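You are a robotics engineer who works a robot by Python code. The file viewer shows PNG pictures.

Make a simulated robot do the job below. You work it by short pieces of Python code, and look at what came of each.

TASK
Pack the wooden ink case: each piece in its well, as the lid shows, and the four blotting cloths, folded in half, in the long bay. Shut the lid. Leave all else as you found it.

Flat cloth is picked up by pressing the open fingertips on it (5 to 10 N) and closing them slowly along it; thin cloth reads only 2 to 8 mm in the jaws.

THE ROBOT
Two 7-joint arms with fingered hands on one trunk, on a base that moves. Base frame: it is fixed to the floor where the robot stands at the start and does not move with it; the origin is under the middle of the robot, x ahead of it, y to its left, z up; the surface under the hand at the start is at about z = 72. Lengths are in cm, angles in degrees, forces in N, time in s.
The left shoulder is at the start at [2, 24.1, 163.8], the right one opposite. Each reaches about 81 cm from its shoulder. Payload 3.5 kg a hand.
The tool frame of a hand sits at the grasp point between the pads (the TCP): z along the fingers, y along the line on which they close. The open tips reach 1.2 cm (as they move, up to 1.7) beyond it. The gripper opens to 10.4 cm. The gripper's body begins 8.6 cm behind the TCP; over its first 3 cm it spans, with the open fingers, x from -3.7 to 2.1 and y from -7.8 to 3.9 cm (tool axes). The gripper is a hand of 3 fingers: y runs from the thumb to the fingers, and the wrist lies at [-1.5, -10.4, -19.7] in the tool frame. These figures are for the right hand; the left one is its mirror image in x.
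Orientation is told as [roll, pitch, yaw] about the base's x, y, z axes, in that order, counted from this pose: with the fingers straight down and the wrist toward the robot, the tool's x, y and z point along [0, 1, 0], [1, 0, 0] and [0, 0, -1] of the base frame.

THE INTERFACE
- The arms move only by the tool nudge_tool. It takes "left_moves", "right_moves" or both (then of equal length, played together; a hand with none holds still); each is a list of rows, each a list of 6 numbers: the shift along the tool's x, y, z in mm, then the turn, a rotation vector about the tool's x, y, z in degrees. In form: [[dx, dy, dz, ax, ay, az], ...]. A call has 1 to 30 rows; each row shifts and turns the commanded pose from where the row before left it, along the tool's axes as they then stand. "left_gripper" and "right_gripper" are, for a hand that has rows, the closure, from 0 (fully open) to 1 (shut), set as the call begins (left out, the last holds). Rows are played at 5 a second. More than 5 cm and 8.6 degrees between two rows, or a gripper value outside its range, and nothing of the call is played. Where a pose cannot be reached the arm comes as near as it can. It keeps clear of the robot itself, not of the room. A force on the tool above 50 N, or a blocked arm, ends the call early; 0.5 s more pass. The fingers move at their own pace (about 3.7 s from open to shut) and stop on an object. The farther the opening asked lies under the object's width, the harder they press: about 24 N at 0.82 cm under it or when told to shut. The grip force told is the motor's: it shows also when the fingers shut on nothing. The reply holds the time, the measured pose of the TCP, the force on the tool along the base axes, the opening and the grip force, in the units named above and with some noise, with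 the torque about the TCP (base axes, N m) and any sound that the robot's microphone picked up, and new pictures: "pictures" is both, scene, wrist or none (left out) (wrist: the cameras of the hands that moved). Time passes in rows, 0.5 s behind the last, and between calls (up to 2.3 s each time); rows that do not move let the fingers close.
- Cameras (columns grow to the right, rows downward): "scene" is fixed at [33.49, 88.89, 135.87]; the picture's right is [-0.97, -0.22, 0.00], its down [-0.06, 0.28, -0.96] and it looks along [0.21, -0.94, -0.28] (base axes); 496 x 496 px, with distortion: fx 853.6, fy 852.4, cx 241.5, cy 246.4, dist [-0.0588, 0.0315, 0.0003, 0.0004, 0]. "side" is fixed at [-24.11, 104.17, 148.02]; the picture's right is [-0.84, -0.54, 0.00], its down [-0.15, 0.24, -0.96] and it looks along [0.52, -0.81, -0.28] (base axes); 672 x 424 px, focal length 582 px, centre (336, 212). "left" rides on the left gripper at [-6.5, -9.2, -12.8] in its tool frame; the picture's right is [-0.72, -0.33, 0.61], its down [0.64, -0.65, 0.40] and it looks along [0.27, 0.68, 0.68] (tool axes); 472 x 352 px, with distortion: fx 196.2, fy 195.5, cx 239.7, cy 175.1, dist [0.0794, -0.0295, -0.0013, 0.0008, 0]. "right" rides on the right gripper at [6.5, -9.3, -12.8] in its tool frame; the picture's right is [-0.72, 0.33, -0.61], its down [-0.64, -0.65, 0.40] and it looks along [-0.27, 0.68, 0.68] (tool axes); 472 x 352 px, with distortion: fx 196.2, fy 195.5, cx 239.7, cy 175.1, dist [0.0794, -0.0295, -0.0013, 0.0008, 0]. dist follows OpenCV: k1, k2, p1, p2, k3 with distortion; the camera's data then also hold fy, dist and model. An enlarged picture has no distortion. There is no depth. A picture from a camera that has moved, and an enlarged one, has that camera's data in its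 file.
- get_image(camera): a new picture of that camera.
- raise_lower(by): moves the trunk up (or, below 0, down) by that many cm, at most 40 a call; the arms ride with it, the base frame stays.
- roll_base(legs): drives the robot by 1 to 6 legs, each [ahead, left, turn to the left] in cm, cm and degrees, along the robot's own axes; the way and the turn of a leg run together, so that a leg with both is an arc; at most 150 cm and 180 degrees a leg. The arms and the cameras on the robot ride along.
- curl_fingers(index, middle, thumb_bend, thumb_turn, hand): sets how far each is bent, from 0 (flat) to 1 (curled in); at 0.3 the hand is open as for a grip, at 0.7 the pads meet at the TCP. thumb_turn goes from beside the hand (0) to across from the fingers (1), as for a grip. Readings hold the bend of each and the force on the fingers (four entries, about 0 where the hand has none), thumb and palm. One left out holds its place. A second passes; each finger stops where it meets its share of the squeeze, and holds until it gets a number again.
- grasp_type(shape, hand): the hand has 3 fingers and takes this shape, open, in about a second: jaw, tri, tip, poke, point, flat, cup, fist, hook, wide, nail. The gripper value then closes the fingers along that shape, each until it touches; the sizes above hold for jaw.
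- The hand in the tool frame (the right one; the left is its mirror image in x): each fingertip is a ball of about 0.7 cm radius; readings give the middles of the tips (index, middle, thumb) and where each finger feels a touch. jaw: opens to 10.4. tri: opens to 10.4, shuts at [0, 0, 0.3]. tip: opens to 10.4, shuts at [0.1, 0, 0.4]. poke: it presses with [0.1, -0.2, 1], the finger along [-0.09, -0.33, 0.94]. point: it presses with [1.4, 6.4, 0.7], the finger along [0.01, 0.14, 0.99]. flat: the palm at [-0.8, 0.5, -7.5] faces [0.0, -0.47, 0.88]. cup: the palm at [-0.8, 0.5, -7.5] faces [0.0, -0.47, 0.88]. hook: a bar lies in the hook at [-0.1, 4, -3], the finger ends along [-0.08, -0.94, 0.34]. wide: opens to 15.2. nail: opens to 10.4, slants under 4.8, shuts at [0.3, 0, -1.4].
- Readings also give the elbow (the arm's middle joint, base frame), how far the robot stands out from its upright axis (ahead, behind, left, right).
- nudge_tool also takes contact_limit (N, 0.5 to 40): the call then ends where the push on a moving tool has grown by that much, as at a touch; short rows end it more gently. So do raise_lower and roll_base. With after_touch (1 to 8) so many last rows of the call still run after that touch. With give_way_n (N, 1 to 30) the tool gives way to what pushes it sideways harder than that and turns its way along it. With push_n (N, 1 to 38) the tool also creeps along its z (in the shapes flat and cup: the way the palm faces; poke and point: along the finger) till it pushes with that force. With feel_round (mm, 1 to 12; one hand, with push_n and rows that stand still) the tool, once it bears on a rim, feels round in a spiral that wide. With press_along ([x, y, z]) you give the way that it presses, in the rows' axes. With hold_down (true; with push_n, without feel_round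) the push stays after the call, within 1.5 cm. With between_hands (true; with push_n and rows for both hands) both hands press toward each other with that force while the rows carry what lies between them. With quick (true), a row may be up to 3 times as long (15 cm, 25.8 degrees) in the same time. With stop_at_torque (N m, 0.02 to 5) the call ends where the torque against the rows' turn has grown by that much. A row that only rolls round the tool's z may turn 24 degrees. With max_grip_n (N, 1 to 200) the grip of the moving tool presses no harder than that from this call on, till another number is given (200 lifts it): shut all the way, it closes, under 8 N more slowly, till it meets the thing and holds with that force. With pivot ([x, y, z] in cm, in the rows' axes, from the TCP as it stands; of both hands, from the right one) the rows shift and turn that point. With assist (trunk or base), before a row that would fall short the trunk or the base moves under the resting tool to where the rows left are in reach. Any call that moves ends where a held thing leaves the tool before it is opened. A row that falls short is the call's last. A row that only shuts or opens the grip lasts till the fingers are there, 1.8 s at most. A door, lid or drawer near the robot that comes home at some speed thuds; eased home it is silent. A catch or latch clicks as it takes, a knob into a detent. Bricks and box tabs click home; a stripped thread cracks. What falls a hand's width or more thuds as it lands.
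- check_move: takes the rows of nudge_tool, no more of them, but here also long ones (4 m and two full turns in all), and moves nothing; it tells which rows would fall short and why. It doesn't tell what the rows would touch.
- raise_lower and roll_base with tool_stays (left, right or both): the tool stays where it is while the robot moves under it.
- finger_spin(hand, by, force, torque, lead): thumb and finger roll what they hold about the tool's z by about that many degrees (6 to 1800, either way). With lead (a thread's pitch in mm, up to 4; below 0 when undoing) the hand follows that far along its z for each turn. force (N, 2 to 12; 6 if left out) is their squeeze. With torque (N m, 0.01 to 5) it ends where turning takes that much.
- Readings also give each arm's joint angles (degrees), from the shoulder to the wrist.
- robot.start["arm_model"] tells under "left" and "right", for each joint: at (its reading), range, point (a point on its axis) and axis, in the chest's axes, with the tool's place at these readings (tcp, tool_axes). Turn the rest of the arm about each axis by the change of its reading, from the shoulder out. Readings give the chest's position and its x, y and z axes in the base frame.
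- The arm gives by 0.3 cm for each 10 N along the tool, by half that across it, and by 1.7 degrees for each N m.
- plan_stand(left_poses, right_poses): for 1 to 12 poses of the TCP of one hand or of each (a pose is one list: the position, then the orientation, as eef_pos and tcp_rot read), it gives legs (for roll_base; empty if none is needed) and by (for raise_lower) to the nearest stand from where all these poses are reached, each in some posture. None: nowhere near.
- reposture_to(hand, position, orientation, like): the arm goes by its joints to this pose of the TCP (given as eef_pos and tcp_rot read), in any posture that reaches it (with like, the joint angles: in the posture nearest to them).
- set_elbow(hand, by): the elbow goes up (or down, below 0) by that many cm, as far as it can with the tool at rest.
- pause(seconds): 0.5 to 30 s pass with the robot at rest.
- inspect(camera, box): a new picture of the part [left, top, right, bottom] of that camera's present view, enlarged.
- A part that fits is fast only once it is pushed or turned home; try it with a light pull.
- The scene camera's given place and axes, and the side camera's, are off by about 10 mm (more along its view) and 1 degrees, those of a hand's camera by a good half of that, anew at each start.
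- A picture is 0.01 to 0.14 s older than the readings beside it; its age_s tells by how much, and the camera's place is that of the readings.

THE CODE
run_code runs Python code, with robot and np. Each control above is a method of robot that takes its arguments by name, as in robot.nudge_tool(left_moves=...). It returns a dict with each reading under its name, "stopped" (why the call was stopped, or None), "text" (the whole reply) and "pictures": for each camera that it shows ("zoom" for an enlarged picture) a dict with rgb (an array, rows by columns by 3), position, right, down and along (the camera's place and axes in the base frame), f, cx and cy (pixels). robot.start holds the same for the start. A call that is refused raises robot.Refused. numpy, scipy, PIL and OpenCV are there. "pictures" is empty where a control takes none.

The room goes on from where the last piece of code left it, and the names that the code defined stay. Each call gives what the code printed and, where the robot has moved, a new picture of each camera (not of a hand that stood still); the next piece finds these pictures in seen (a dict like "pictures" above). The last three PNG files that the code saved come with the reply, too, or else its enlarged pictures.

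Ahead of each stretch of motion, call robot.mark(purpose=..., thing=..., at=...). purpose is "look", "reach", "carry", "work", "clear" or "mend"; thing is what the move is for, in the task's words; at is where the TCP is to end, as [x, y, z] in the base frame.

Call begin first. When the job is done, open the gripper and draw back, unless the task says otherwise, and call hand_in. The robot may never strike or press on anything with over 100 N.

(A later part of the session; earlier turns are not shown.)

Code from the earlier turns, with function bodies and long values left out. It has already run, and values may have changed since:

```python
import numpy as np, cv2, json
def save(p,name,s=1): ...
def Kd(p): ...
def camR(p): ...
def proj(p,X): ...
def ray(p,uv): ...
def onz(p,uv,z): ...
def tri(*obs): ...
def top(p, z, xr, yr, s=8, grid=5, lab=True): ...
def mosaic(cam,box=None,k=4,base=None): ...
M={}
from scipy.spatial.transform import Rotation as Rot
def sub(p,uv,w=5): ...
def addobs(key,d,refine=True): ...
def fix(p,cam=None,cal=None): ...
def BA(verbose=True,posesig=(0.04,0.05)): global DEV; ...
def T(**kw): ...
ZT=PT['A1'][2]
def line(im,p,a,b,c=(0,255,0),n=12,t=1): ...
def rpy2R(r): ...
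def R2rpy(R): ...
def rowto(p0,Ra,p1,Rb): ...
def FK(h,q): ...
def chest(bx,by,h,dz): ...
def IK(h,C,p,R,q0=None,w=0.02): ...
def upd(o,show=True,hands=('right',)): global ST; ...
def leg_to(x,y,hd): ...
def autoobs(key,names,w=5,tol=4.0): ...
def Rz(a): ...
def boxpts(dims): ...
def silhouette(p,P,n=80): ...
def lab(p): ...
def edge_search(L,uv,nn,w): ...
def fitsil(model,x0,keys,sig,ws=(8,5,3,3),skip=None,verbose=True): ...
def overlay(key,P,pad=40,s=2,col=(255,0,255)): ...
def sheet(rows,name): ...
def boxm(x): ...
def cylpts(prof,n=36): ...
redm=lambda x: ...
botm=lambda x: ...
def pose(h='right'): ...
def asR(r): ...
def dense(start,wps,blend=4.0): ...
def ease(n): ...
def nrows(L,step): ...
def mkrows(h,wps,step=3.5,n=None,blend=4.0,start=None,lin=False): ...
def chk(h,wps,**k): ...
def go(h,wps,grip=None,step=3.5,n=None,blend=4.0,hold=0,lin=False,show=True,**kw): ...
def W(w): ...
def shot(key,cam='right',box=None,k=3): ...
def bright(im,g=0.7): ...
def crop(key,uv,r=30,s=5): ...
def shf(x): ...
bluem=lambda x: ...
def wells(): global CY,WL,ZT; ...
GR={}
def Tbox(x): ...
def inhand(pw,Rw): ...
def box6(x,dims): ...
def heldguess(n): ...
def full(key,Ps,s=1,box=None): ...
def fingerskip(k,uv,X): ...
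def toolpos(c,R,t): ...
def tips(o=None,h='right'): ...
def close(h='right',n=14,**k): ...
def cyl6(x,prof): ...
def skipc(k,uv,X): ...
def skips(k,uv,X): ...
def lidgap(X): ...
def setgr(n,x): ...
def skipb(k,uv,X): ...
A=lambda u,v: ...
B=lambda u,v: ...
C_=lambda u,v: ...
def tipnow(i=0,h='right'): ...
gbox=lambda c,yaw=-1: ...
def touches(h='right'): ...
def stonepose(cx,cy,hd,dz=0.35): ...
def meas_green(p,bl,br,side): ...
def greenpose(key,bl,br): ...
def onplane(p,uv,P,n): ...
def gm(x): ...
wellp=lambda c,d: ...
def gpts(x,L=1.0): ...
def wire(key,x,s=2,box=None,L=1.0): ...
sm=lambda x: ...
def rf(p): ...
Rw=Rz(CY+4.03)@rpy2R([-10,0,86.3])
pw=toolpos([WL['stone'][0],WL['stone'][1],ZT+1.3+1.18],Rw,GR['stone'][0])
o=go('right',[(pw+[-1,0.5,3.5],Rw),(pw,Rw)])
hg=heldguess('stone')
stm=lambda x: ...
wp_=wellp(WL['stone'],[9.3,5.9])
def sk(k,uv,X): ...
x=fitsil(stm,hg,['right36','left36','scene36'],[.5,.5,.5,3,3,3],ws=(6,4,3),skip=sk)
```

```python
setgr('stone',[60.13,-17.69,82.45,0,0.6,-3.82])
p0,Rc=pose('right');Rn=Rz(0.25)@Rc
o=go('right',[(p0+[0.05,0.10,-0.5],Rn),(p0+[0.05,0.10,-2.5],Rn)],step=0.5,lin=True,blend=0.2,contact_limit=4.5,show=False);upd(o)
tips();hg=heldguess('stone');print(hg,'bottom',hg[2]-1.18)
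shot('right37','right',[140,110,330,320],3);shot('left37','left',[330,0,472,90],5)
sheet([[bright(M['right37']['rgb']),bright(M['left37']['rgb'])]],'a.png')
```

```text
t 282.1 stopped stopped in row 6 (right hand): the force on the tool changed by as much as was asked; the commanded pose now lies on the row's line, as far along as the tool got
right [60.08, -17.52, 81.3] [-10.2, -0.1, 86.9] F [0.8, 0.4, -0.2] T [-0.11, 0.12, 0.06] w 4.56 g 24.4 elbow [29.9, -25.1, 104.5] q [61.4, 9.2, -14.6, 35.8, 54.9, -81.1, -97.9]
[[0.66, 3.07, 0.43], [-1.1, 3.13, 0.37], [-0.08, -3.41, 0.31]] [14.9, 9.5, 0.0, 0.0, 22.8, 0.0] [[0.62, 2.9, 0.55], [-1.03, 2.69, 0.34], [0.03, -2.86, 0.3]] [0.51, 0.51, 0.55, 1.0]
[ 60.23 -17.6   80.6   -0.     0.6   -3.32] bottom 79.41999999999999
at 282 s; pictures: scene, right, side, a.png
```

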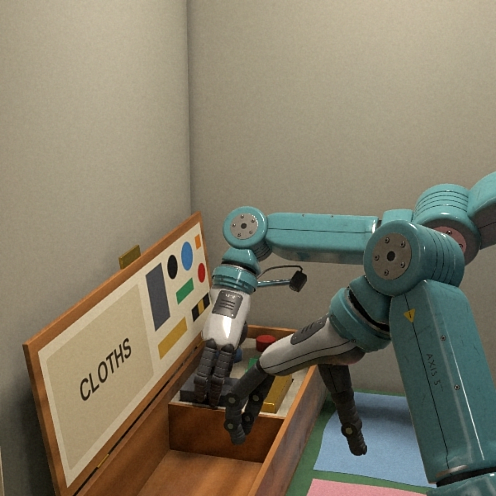

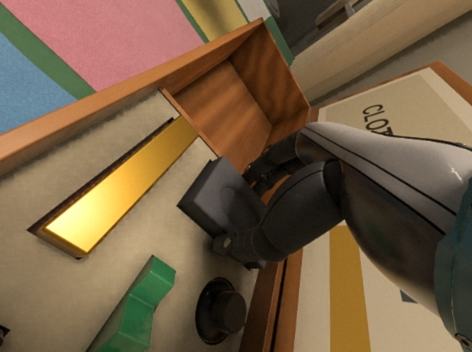

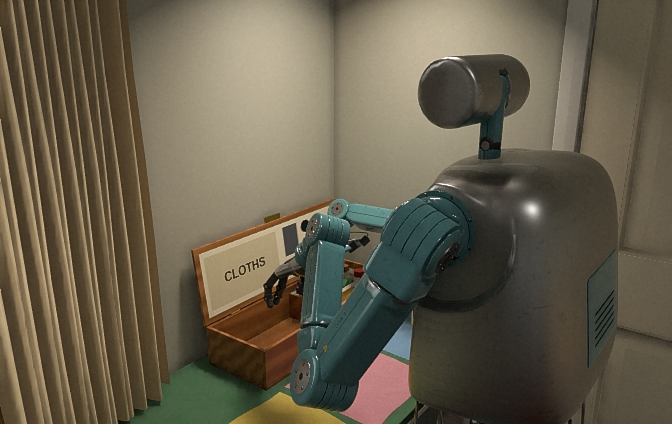

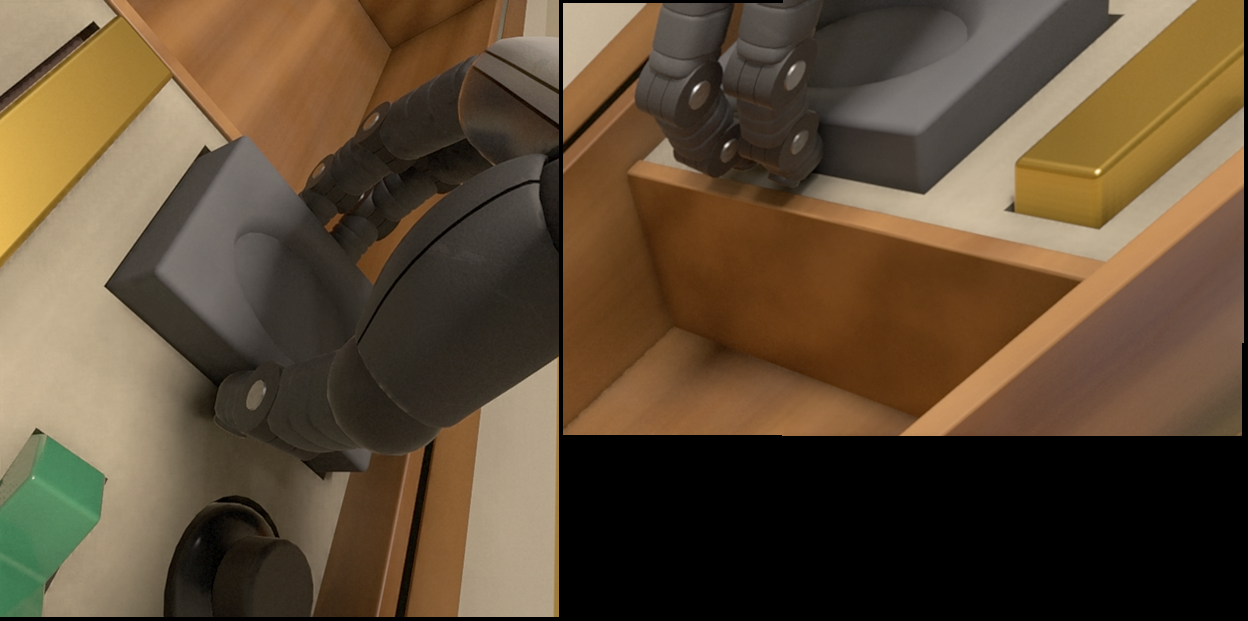

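```python
p0,Rc=pose('right')
robot.mark(purpose='clear',thing='inkstone',at=[float(p0[0]-1),float(p0[1]),float(p0[2]+5)])
rows=[[0.]*6]*3+mkrows('right',[(p0+[-0.4,0,3],Rc),(p0+[-2,0.5,6.0],Rc)],n=5,blend=1.5)
o=robot.nudge_tool(right_moves=rows,right_gripper=W(6.3));upd(o)
shot('right38','right',None,2);shot('left38','left',None,2);shot('side38','side',[180,180,450,424],3)
save(bright(M['right38']['rgb']),'a.png');save(bright(M['left38']['rgb']),'b.png');save(bright(M['side38']['rgb']),'c.png')
```

```text
t 285.0 stopped None
right [58.08, -16.95, 87.23] [-10.2, 0.0, 86.9] F [0.2, 0.3, 0.2] T [-0.07, 0.03, 0.02] w 6.32 g 0.1 elbow [27.9, -26.59, 102.3] q [55.8, 12.3, -13.8, 59.2, 55.4, -91.8, -84.1]
at 285 s; pictures: scene, right, side, a.png, b.png, c.png
```

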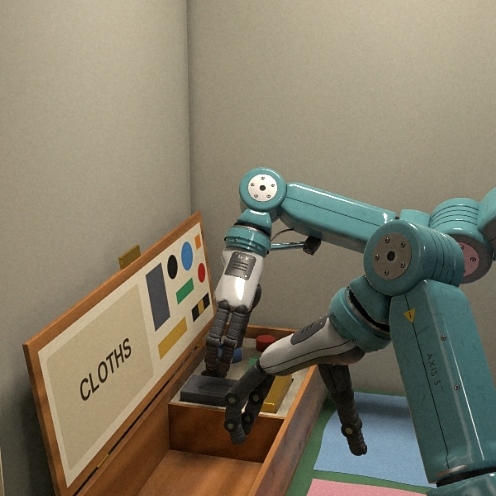

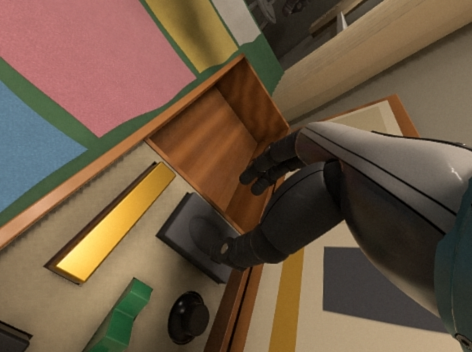

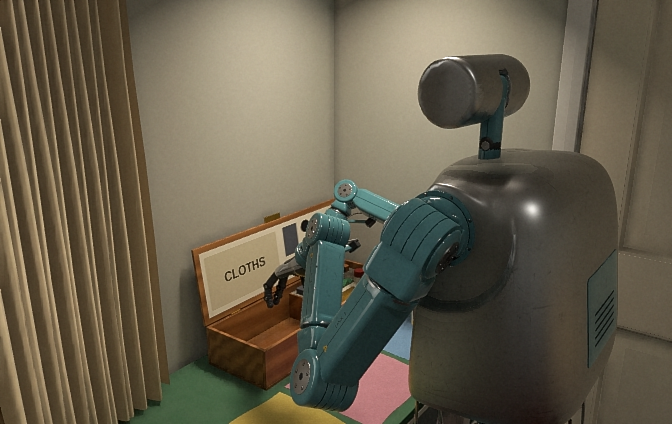

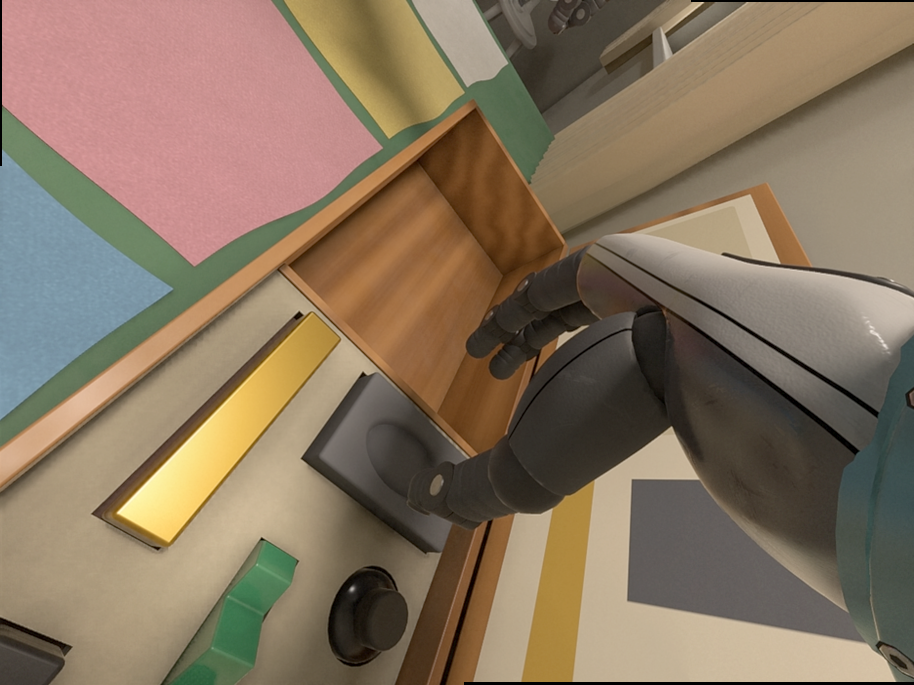

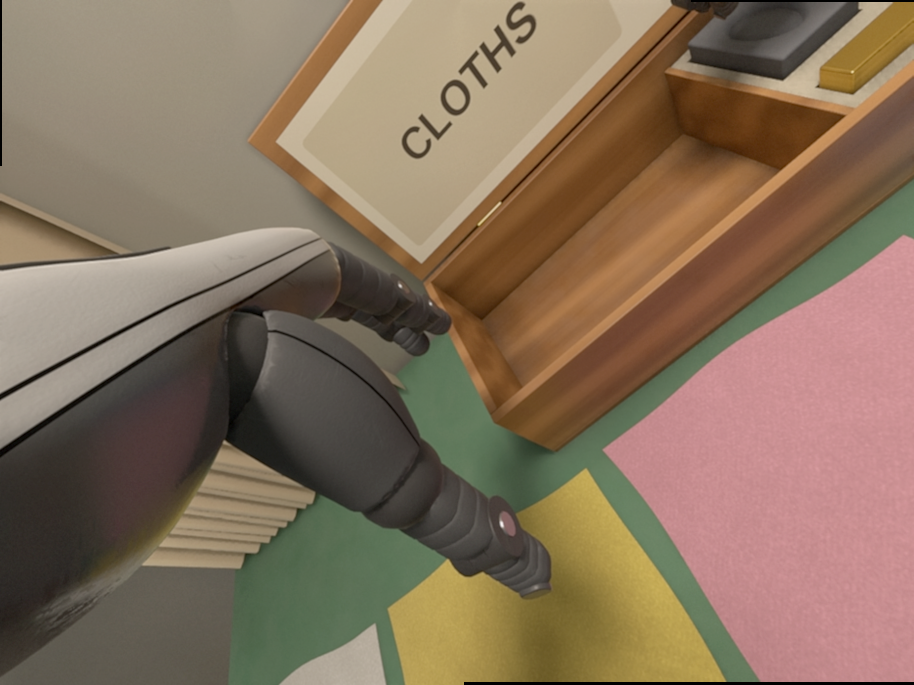

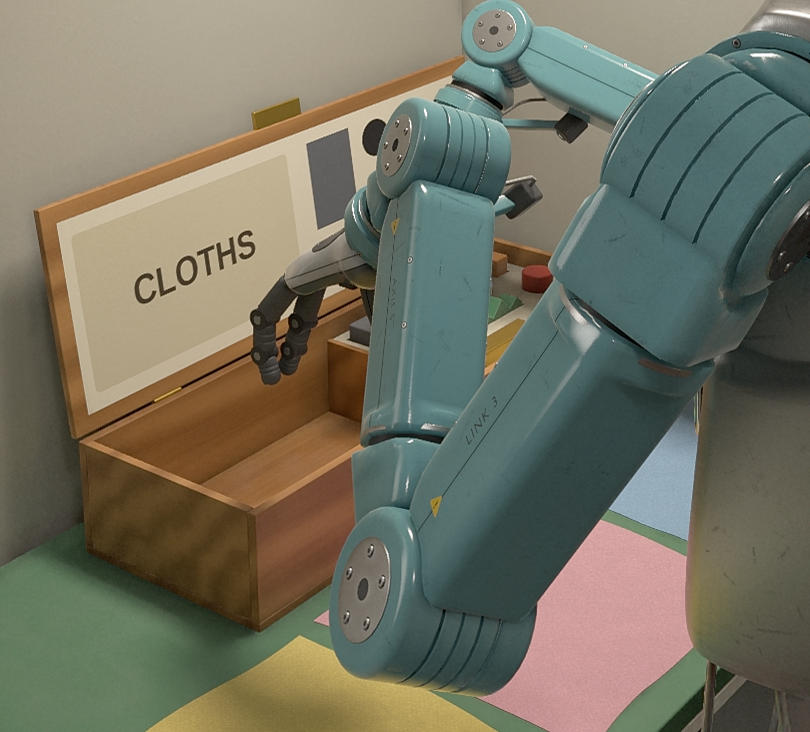

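```python
print('floor FL',T(left38=(481,318),right38=(503,274)))
print('rim NL inner',T(left38=(504,412),right38=(473,108)))
print('rim FL inner',T(left38=(436,286),right38=(561,247)))
L_,R_=fix(M['left38']),fix(M['right38'])
print('floor FR',onz(L_,(686,135),72.75).round(2),'floor NL',onz(R_,(420,163),72.75).round(2),'div near',onz(R_,(291,265),79.92).round(2),'div far',onz(L_,(672,77),79.92).round(2))
print('pinkFL',T(left38=(603,450),right38=(383,147)),'pinkFR',T(left38=(905,236),right38=(194,266)),'yelFR',T(left38=(587,468),right38=(389,139)),'yelFL',T(left38=(387,609),right38=(465,92)))
print(list(M.keys()))
ims=[top(fix(M[k]),72.15,(15,55),(-42,72),s=9) for k in ('left38','right38','side38')]
sheet([[i] for i in ims],'a.png')
```

```text
floor FL (array([67.62, 14.58, 73.4 ]), array([0.03, 0.03]))
rim NL inner (array([50.24, 15.73, 81.8 ]), array([0.19, 0.19]))
rim FL inner (array([67.75, 14.76, 81.51]), array([0.27, 0.27]))
floor FR [ 65.71 -13.57  72.75] floor NL [51.09 16.49 72.75] div near [ 49.09 -12.16  79.92] div far [ 64.92 -13.34  79.92]
pinkFL (array([47.24, 13.3 , 72.29]), array([0.06, 0.06])) pinkFR (array([ 45.3 , -11.53,  72.07]), array([0.08, 0.08])) yelFR (array([47.01, 15.32, 72.21]), array([0.08, 0.08])) yelFL (array([48.92, 40.16, 72.39]), array([0.05, 0.05]))
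['scene0', 'side0', 'right0', 'left0', 'left0b', 'right1', 'left1', 'gl', 'gr', 'right2', 'left2', 'right3', 'right4', 'scene4', 'side4', 'scene5', 'right6', 'right7', 'scene7', 'right8', 'right9', 'right10', 'scene10', 'side10', 'right11', 'right12', 'scene12', 'side12', 'right13', 'scene13', 'right14', 'right15', 'gr2', 'right16', 'scene16', 'left3', 'right17', 'right18', 'side18', 'right19', 'right20', 'side20', 'left20', 'side21', 'left21', 'right21', 'right22', 'side22', 'right23', 'right24', 'right25', 'scene25', 'right26', 'right27', 'right28', 'right29', 'right30', 'right31', 'right32', 'scene32', 'right33', 'scene33', 'scene34', 'right34', 'right35', 'right36', 'left36', 'scene36', 'right37', 'left37', 'right38', 'left38', 'side38']
at 285 s; pictures: a.png
```

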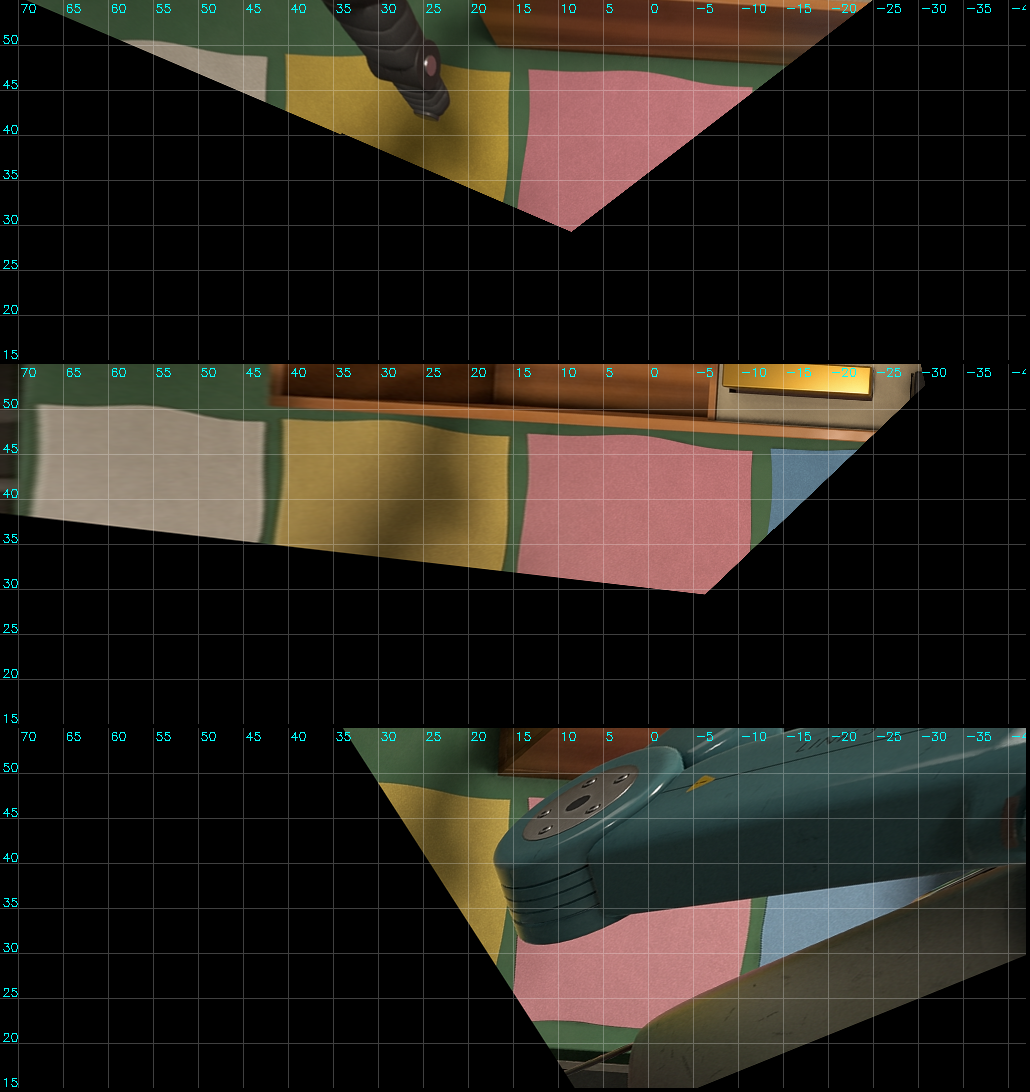

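```python
ims=[bright(top(fix(M[k]),72.15,(17,53),(-42,72),s=10)) for k in ('side0','scene0','left21','left0')]
sheet([[i] for i in ims],'a.png')
```

```text
at 285 s; pictures: a.png
```

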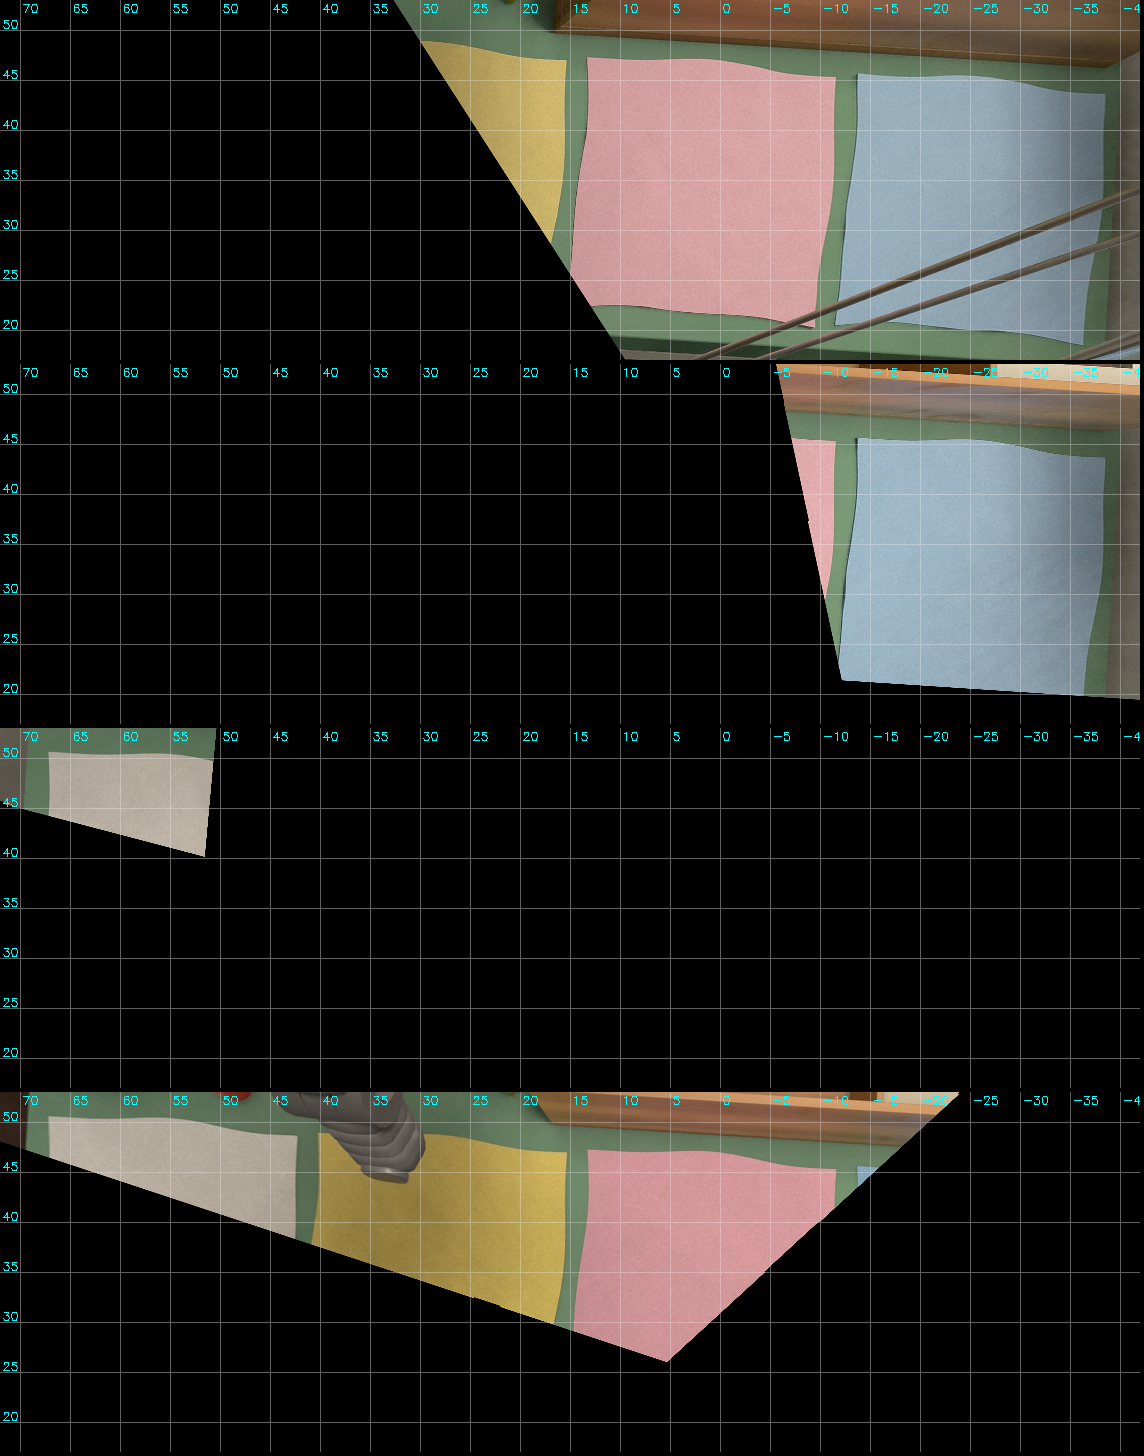

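```python
def rows2(wl,wr,n=None,step=3.5,blend=4.0,lin=False,sl=None,sr=None):
    if n is None: n=max(len(mkrows('left',wl,step,None,blend,start=sl,lin=lin)),len(mkrows('right',wr,step,None,blend,start=sr,lin=lin)))
    return mkrows('left',wl,step,n,blend,start=sl,lin=lin),mkrows('right',wr,step,n,blend,start=sr,lin=lin)
def chk2(wl,wr,**k):
    a,b=rows2(wl,wr,**k)
    if len(a)>30: k['n']=30;a,b=rows2(wl,wr,**k)
    t=robot.check_move(left_moves=a,right_moves=b)['text'];print(len(a),t);return t
def go2(wl,wr,grip=None,n=None,step=3.5,blend=4.0,lin=False,hold=0,pre=0,**kw):
    a,b=rows2(wl,wr,n,step,blend,lin);z=[[0.]*6]
    a=z*pre+a+z*hold;b=z*pre+b+z*hold
    while a:
        d=dict(left_moves=a[:30],right_moves=b[:30]);a=a[30:];b=b[30:]
        if grip is not None: d['left_gripper']=d['right_gripper']=float(grip)
        o=robot.nudge_tool(**d,**kw);upd(o,False)
        if o['stopped']: break
    upd(o,True,('left','right'))
    if 'short' in o['text'] or 'sound' in o['text']: print(o['text'][-600:])
    return o
# bay frame: origin at inner front wall, middle of the bay; d ahead, s to the left
BO=np.array([49.72,1.78,0.]);Rb=Rz(CY)
def bay(d,s,z): return BO+Rb@np.array([d,s,0])+[0,0,z]
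for nm,P in dict(FLf=(67.62,14.58),NL=(50.3,15.75),FR=(65.8,-13.5),divn=(49.09,-12.16),outerNL=(49.8,16.5)).items(): print(nm,(Rb.T@(np.array([*P,0])-BO))[:2].round(2))
Rp=rpy2R([0,0,-4.8]);Rbay=rpy2R([0,0,CY])
PL=np.array([34.8,11.0,0]);PR=np.array([33.15,-8.3,0])
Z=lambda z:np.array([0,0,z])
wl=[(np.array([38.5,12.5,85]),Rp),(PL+Z(76),Rp)]
wr=[(np.array([44,-14,88]),rpy2R([-5,0,40])),(PR+[1,-1,81],rpy2R([0,0,2])),(PR+Z(76),Rp)]
chk2(wl,wr)
hs=np.linalg.norm(PL-PR)/2
def carry(s): return [((PL if s>0 else PR)+Z(73.3),Rp),((PL if s>0 else PR)+Z(85),Rp),(bay(-6,s*hs,89),Rbay),(bay(3,s*hs,87),Rbay),(bay(7.5,s*hs,78),Rbay),(bay(10.6,s*hs,75),Rbay)]
chk2(wl+carry(1),wr+carry(-1))
```

```text
FLf [17.07 13.89]
NL [-0.29 13.98]
FR [ 17.   -14.25]
divn [  0.24 -13.95]
outerNL [-0.84 14.7 ]
16 every row is in reach
left fingertips at the last pose, as now bent (base frame): [[40.5, 9.9, 75.7], [40.7, 11.6, 75.6], [28.9, 11.5, 75.8]]
right fingertips at the last pose, as now bent (base frame): [[37.0, -8.1, 75.7], [36.8, -9.9, 75.7], [29.1, -8.0, 75.8]]
30 every row is in reach
left fingertips at the last pose, as now bent (base frame): [[66.6, 9.9, 74.7], [66.8, 11.6, 74.6], [55.0, 11.2, 74.8]]
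right fingertips at the last pose, as now bent (base frame): [[63.6, -8.2, 74.7], [63.4, -10.0, 74.7], [55.7, -8.3, 74.8]]
at 285 s; pictures: scene, side
```

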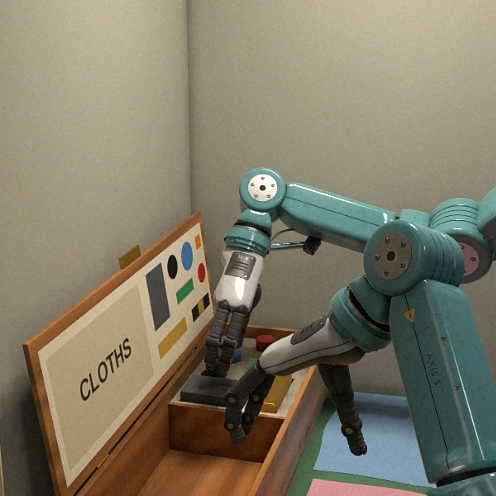

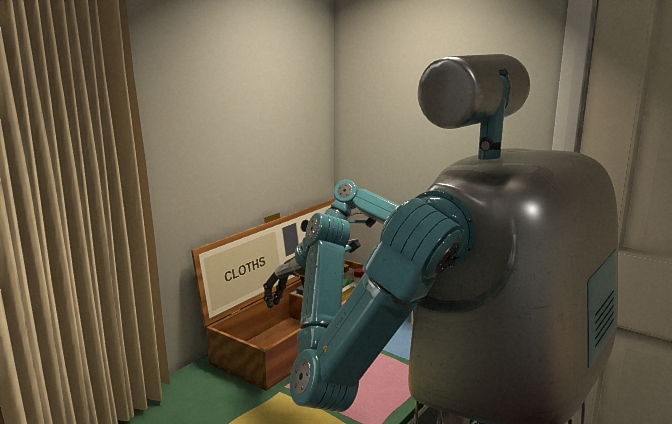

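```python
robot.mark(purpose='reach',thing='pink blotting cloth',at=[33.15,-8.3,73.4])
wl[-1]=(PL+Z(74.1),Rp);wr[-1]=(PR+Z(74.1),Rp)
o=go2(wl,wr,grip=W(5.0),n=17)
tips(o,'left');tips(o,'right');print(o['stands out'],o['chest position'])
shot('right39','right',None,2);shot('left39','left',None,2)
save(bright(M['right39']['rgb']),'a.png');save(bright(M['left39']['rgb']),'b.png')
```

```text
t 289.0 stopped None
left [34.78, 10.94, 74.04] [-0.1, 0.2, -4.9] F [0.0, 0.0, -0.1] T [-0.02, 0.0, 0.04] w 5.0 g 0.0 elbow [10.2, 37.2, 90.8] q [5.6, 20.0, -50.9, 119.2, -18.6, -80.2, 54.6]
right [33.03, -8.36, 74.2] [0.0, 0.3, -4.8] F [0.4, 0.2, 0.1] T [-0.06, 0.08, -0.01] w 4.96 g 0.2 elbow [-1.0, -23.7, 90.5] q [-6.8, 13.2, -34.5, 122.3, -19.7, -73.5, 37.7]
[[-0.59, 3.21, 0.44], [1.14, 3.21, 0.32], [-0.08, -3.25, 0.27]] [0.0, 0.0, 0.1, 0.0, 0.1, 0.0] None [0.51, 0.51, 0.5, 1.0]
[[0.63, 3.17, 0.36], [-1.12, 3.22, 0.41], [0.01, -3.31, 0.3]] [0.0, 0.0, 0.1, 0.0, 0.0, 0.0] None [0.51, 0.51, 0.51, 1.0]
[41.0, 24.0, 39.0, 36.0] [4.61, 5.28, 120.16]
at 289 s; pictures: scene, right, left, side, a.png, b.png
```

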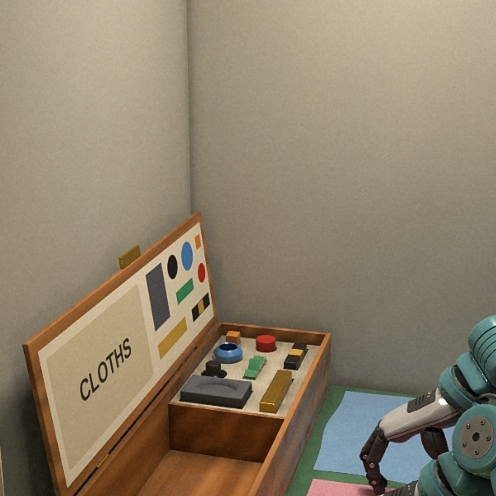

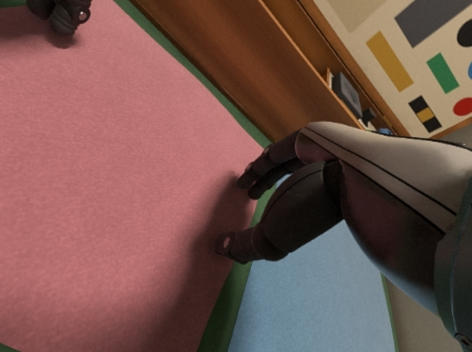

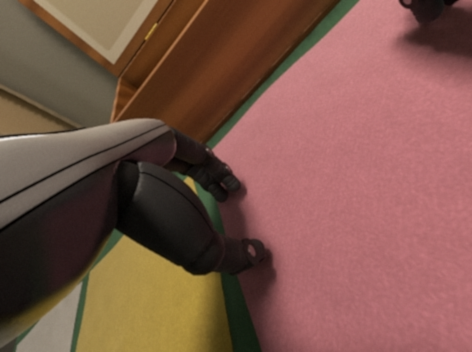

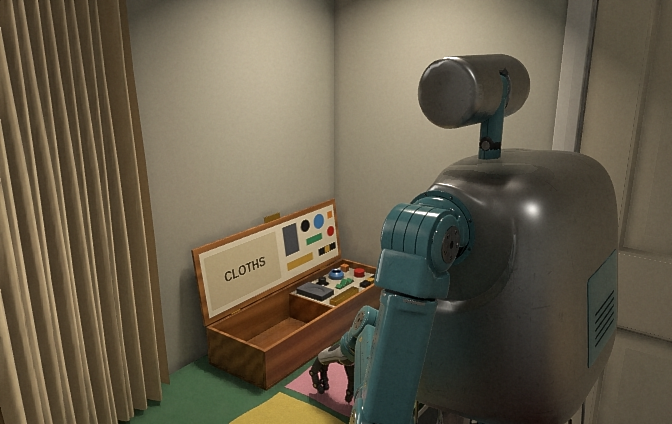

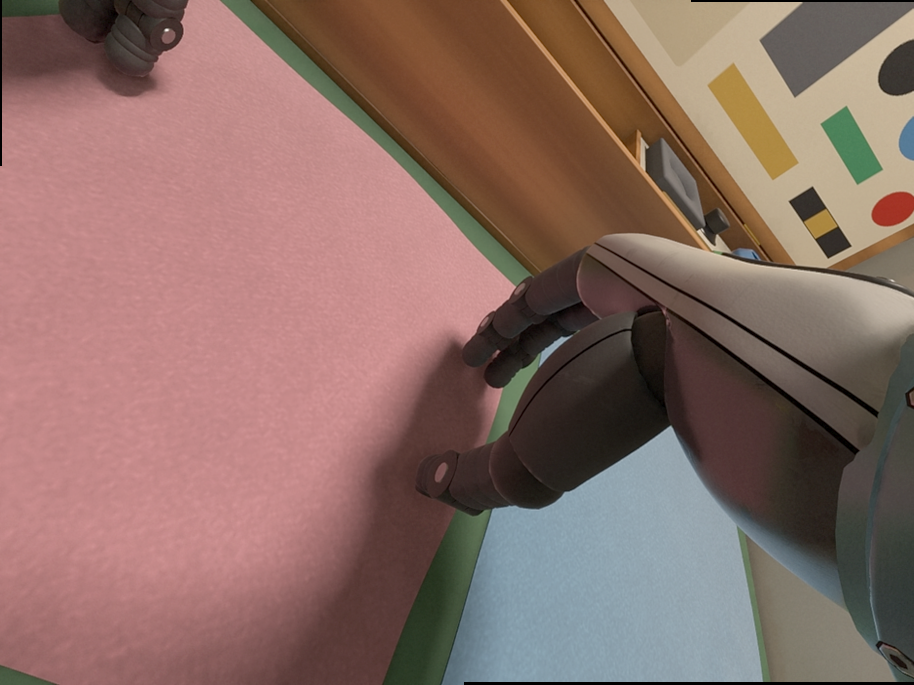

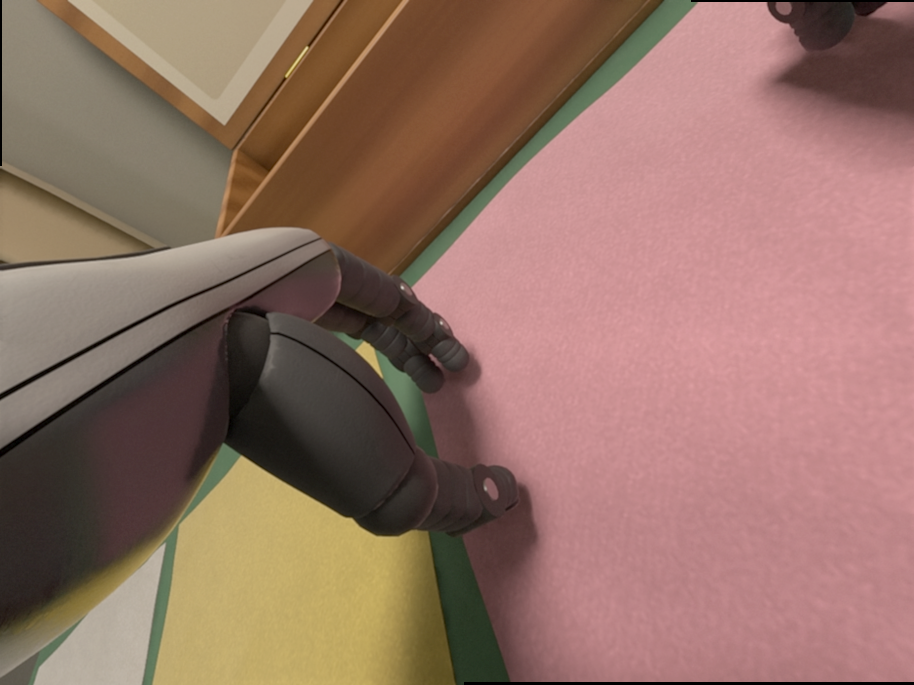

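```python
robot.mark(purpose='work',thing='pink blotting cloth',at=[33.15,-8.3,73.3])
z=[[0.]*6]
a=[[0,0,2,0,0,0]]+z*4;b=[[0.6,1.2,3.5,0,0,0]]+z*4
o=robot.nudge_tool(left_moves=a,right_moves=b,push_n=7);upd(o,True,('left','right'));tips(o,'left');tips(o,'right');print(o['text'][-400:])
if min(o['left_ft_force'][2],o['right_ft_force'][2])>4:
    o=robot.nudge_tool(left_moves=z*11,right_moves=z*11,left_gripper=1.0,right_gripper=1.0,push_n=7,max_grip_n=24);upd(o,True,('left','right'));tips(o,'left');tips(o,'right');print(o['text'][-400:])
shot('right40','right',None,2);shot('left40','left',None,2)
save(bright(M['right40']['rgb']),'a.png');save(bright(M['left40']['rgb']),'b.png')
```

```text
t 290.5 stopped None
left [34.87, 10.94, 73.21] [-0.1, -0.3, -4.9] F [-0.5, 0.1, 9.7] T [0.09, 0.04, 0.11] w 4.96 g 0.0 elbow [10.0, 37.2, 90.7] q [5.3, 20.0, -50.9, 117.4, -19.4, -78.2, 55.3]
right [33.26, -8.29, 73.21] [0.0, 0.1, -4.8] F [-1.1, -0.5, 7.9] T [-0.07, 0.01, 0.01] w 5.0 g 0.1 elbow [-0.9, -23.6, 90.5] q [-6.7, 12.9, -34.4, 119.9, -19.9, -71.3, 38.4]
[[-0.59, 3.21, 0.44], [1.06, 3.1, 0.38], [-0.08, -3.25, 0.27]] [0.0, 0.0, 0.0, 0.1, 0.4, 0.0] None [0.51, 0.51, 0.51, 1.0]
[[0.63, 3.17, 0.36], [-1.13, 3.06, 0.35], [0.01, -3.31, 0.3]] [0.0, 0.0, 0.0, 0.0, 0.0, 0.0] None [0.51, 0.52, 0.51, 1.0]
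elbow: [-0.9, -23.6, 90.5]
left joints allow a turn about the tool's z of: [280.0, -40.0]
right joints allow a turn about the tool's z of: [20.0, -290.0]
trunk travel left (down, up): [-29.6, 45.9]
robot x, y, heading: [-0.17, 5.45, -4.8]
stands out: [41.0, 24.0, 39.0, 36.0]
chest position: [4.52, 5.3, 120.17]
chest axes: [[0.9879, -0.0846, -0.13], [0.0853, 0.9964, 0.0], [0.1295, -0.0111, 0.9915]]
t 294.0 stopped stopped in row 1 (left hand): the held thing left the tool; the commanded pose is now the measured one
left [34.78, 11.04, 73.19] [-0.1, 0.0, -4.9] F [-0.2, 0.4, 5.6] T [0.06, -0.05, 0.04] w 0.88 g 0.1 elbow [10.0, 37.3, 90.8] q [5.2, 20.1, -50.8, 117.6, -19.2, -78.4, 55.2]
right [33.31, -8.2, 73.24] [0.2, -0.2, -4.7] F [-0.2, 1.3, 3.7] T [-0.01, -0.01, 0.02] w 0.34 g 24.0 elbow [-1.0, -23.6, 90.5] q [-6.8, 13.0, -34.4, 120.0, -20.0, -70.9, 38.4]
[[-0.61, 0.76, 0.26], [1.13, 1.66, 0.42], [0.06, -0.89, 0.28]] [0.0, 0.1, 0.0, 0.0, 1.1, 0.0] [None, None, [-0.5, -1.23, 1.23]] [0.7, 0.63, 0.68, 1.0]
[[0.57, 0.32, 0.34], [-1.04, 0.93, 0.15], [-0.14, -0.21, -0.06]] [0.0, 0.1, 0.0, 0.1, 0.0, 0.1] None [0.71, 0.7, 0.69, 1.0]
 a turn about the tool's z of: [20.0, -290.0]
trunk travel left (down, up): [-29.6, 45.9]
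robot x, y, heading: [-0.17, 5.45, -4.8]
stands out: [40.0, 24.0, 39.0, 36.0]
chest position: [4.56, 5.31, 120.16]
chest axes: [[0.9879, -0.0845, -0.1304], [0.0852, 0.9964, -0.0002], [0.13, -0.0109, 0.9915]]
stopped in row 1 (left hand): the held thing left the tool; the commanded pose is now the measured one
at 294 s; pictures: scene, right, left, side, a.png, b.png
```

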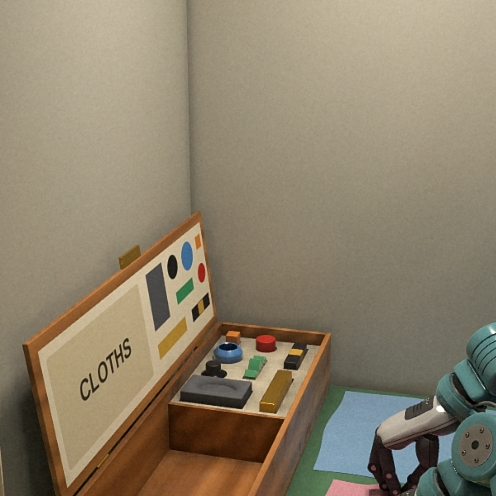

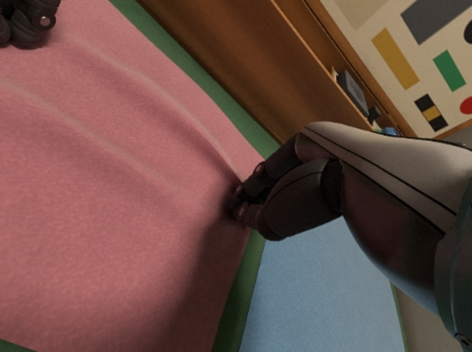

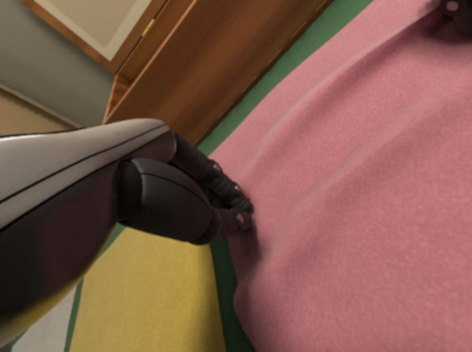

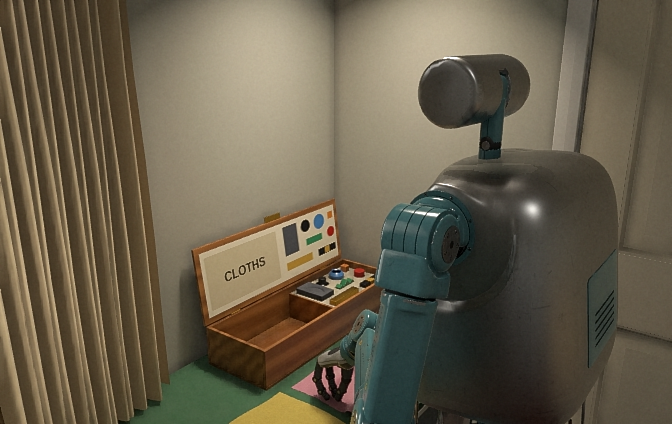

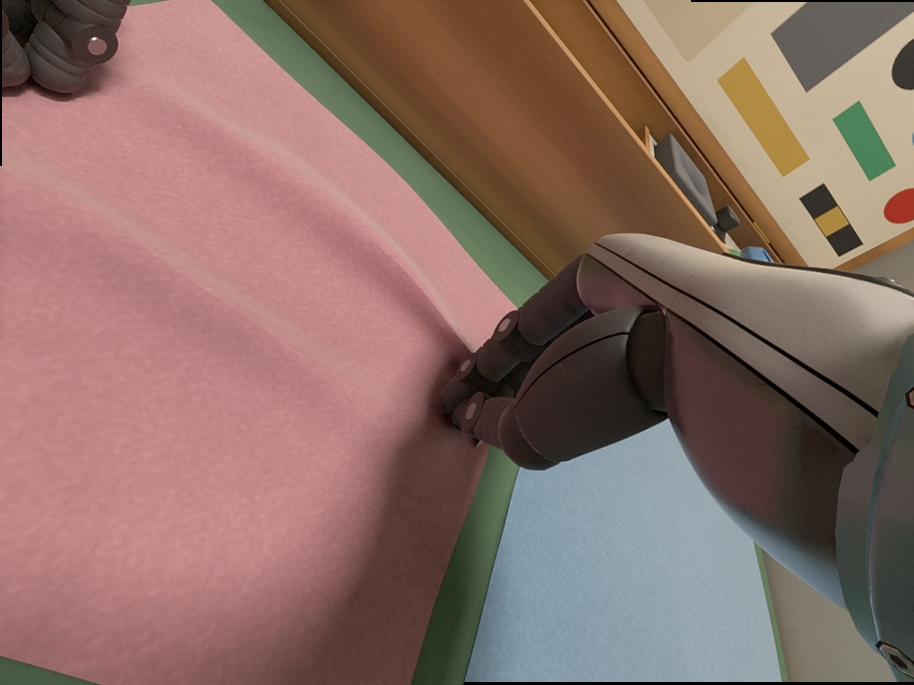

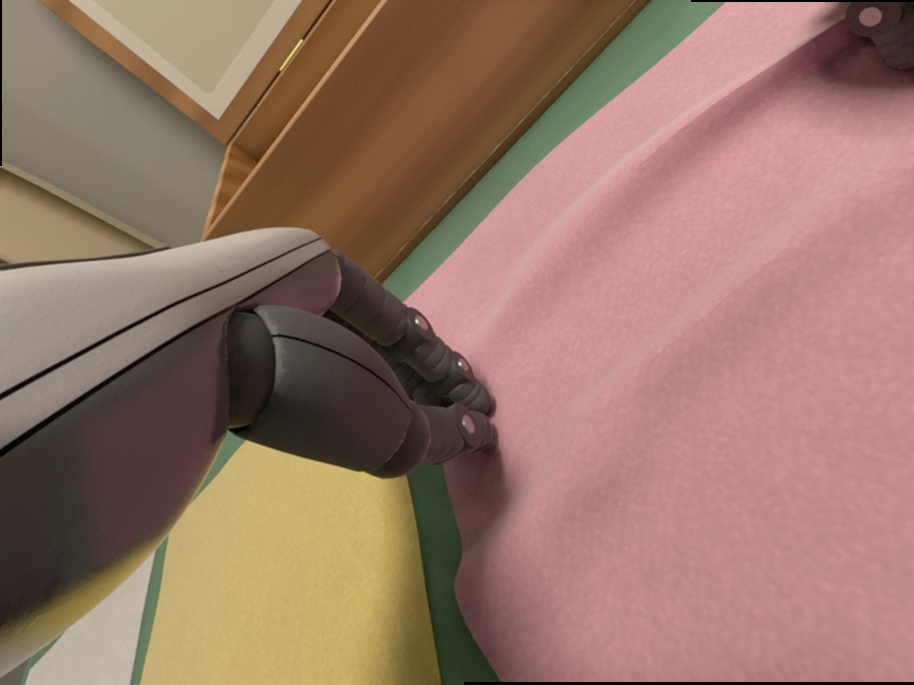

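```python
shot('r40z','right',[195,165,285,245],6);shot('l40z','left',[205,170,295,250],6);shot('s40z','side',[280,340,370,424],6);shot('c40z','scene',[320,440,440,496],5)
sheet([[bright(M['r40z']['rgb']),bright(M['l40z']['rgb'])],[bright(M['s40z']['rgb']),bright(M['c40z']['rgb'])]],'a.png')
ims=[bright(top(fix(M[k]),72.2,(18,52),(-16,20),s=16)) for k in ('left40','right40')]
sheet([ims],'b.png')
```

```text
at 294 s; pictures: a.png, b.png
```

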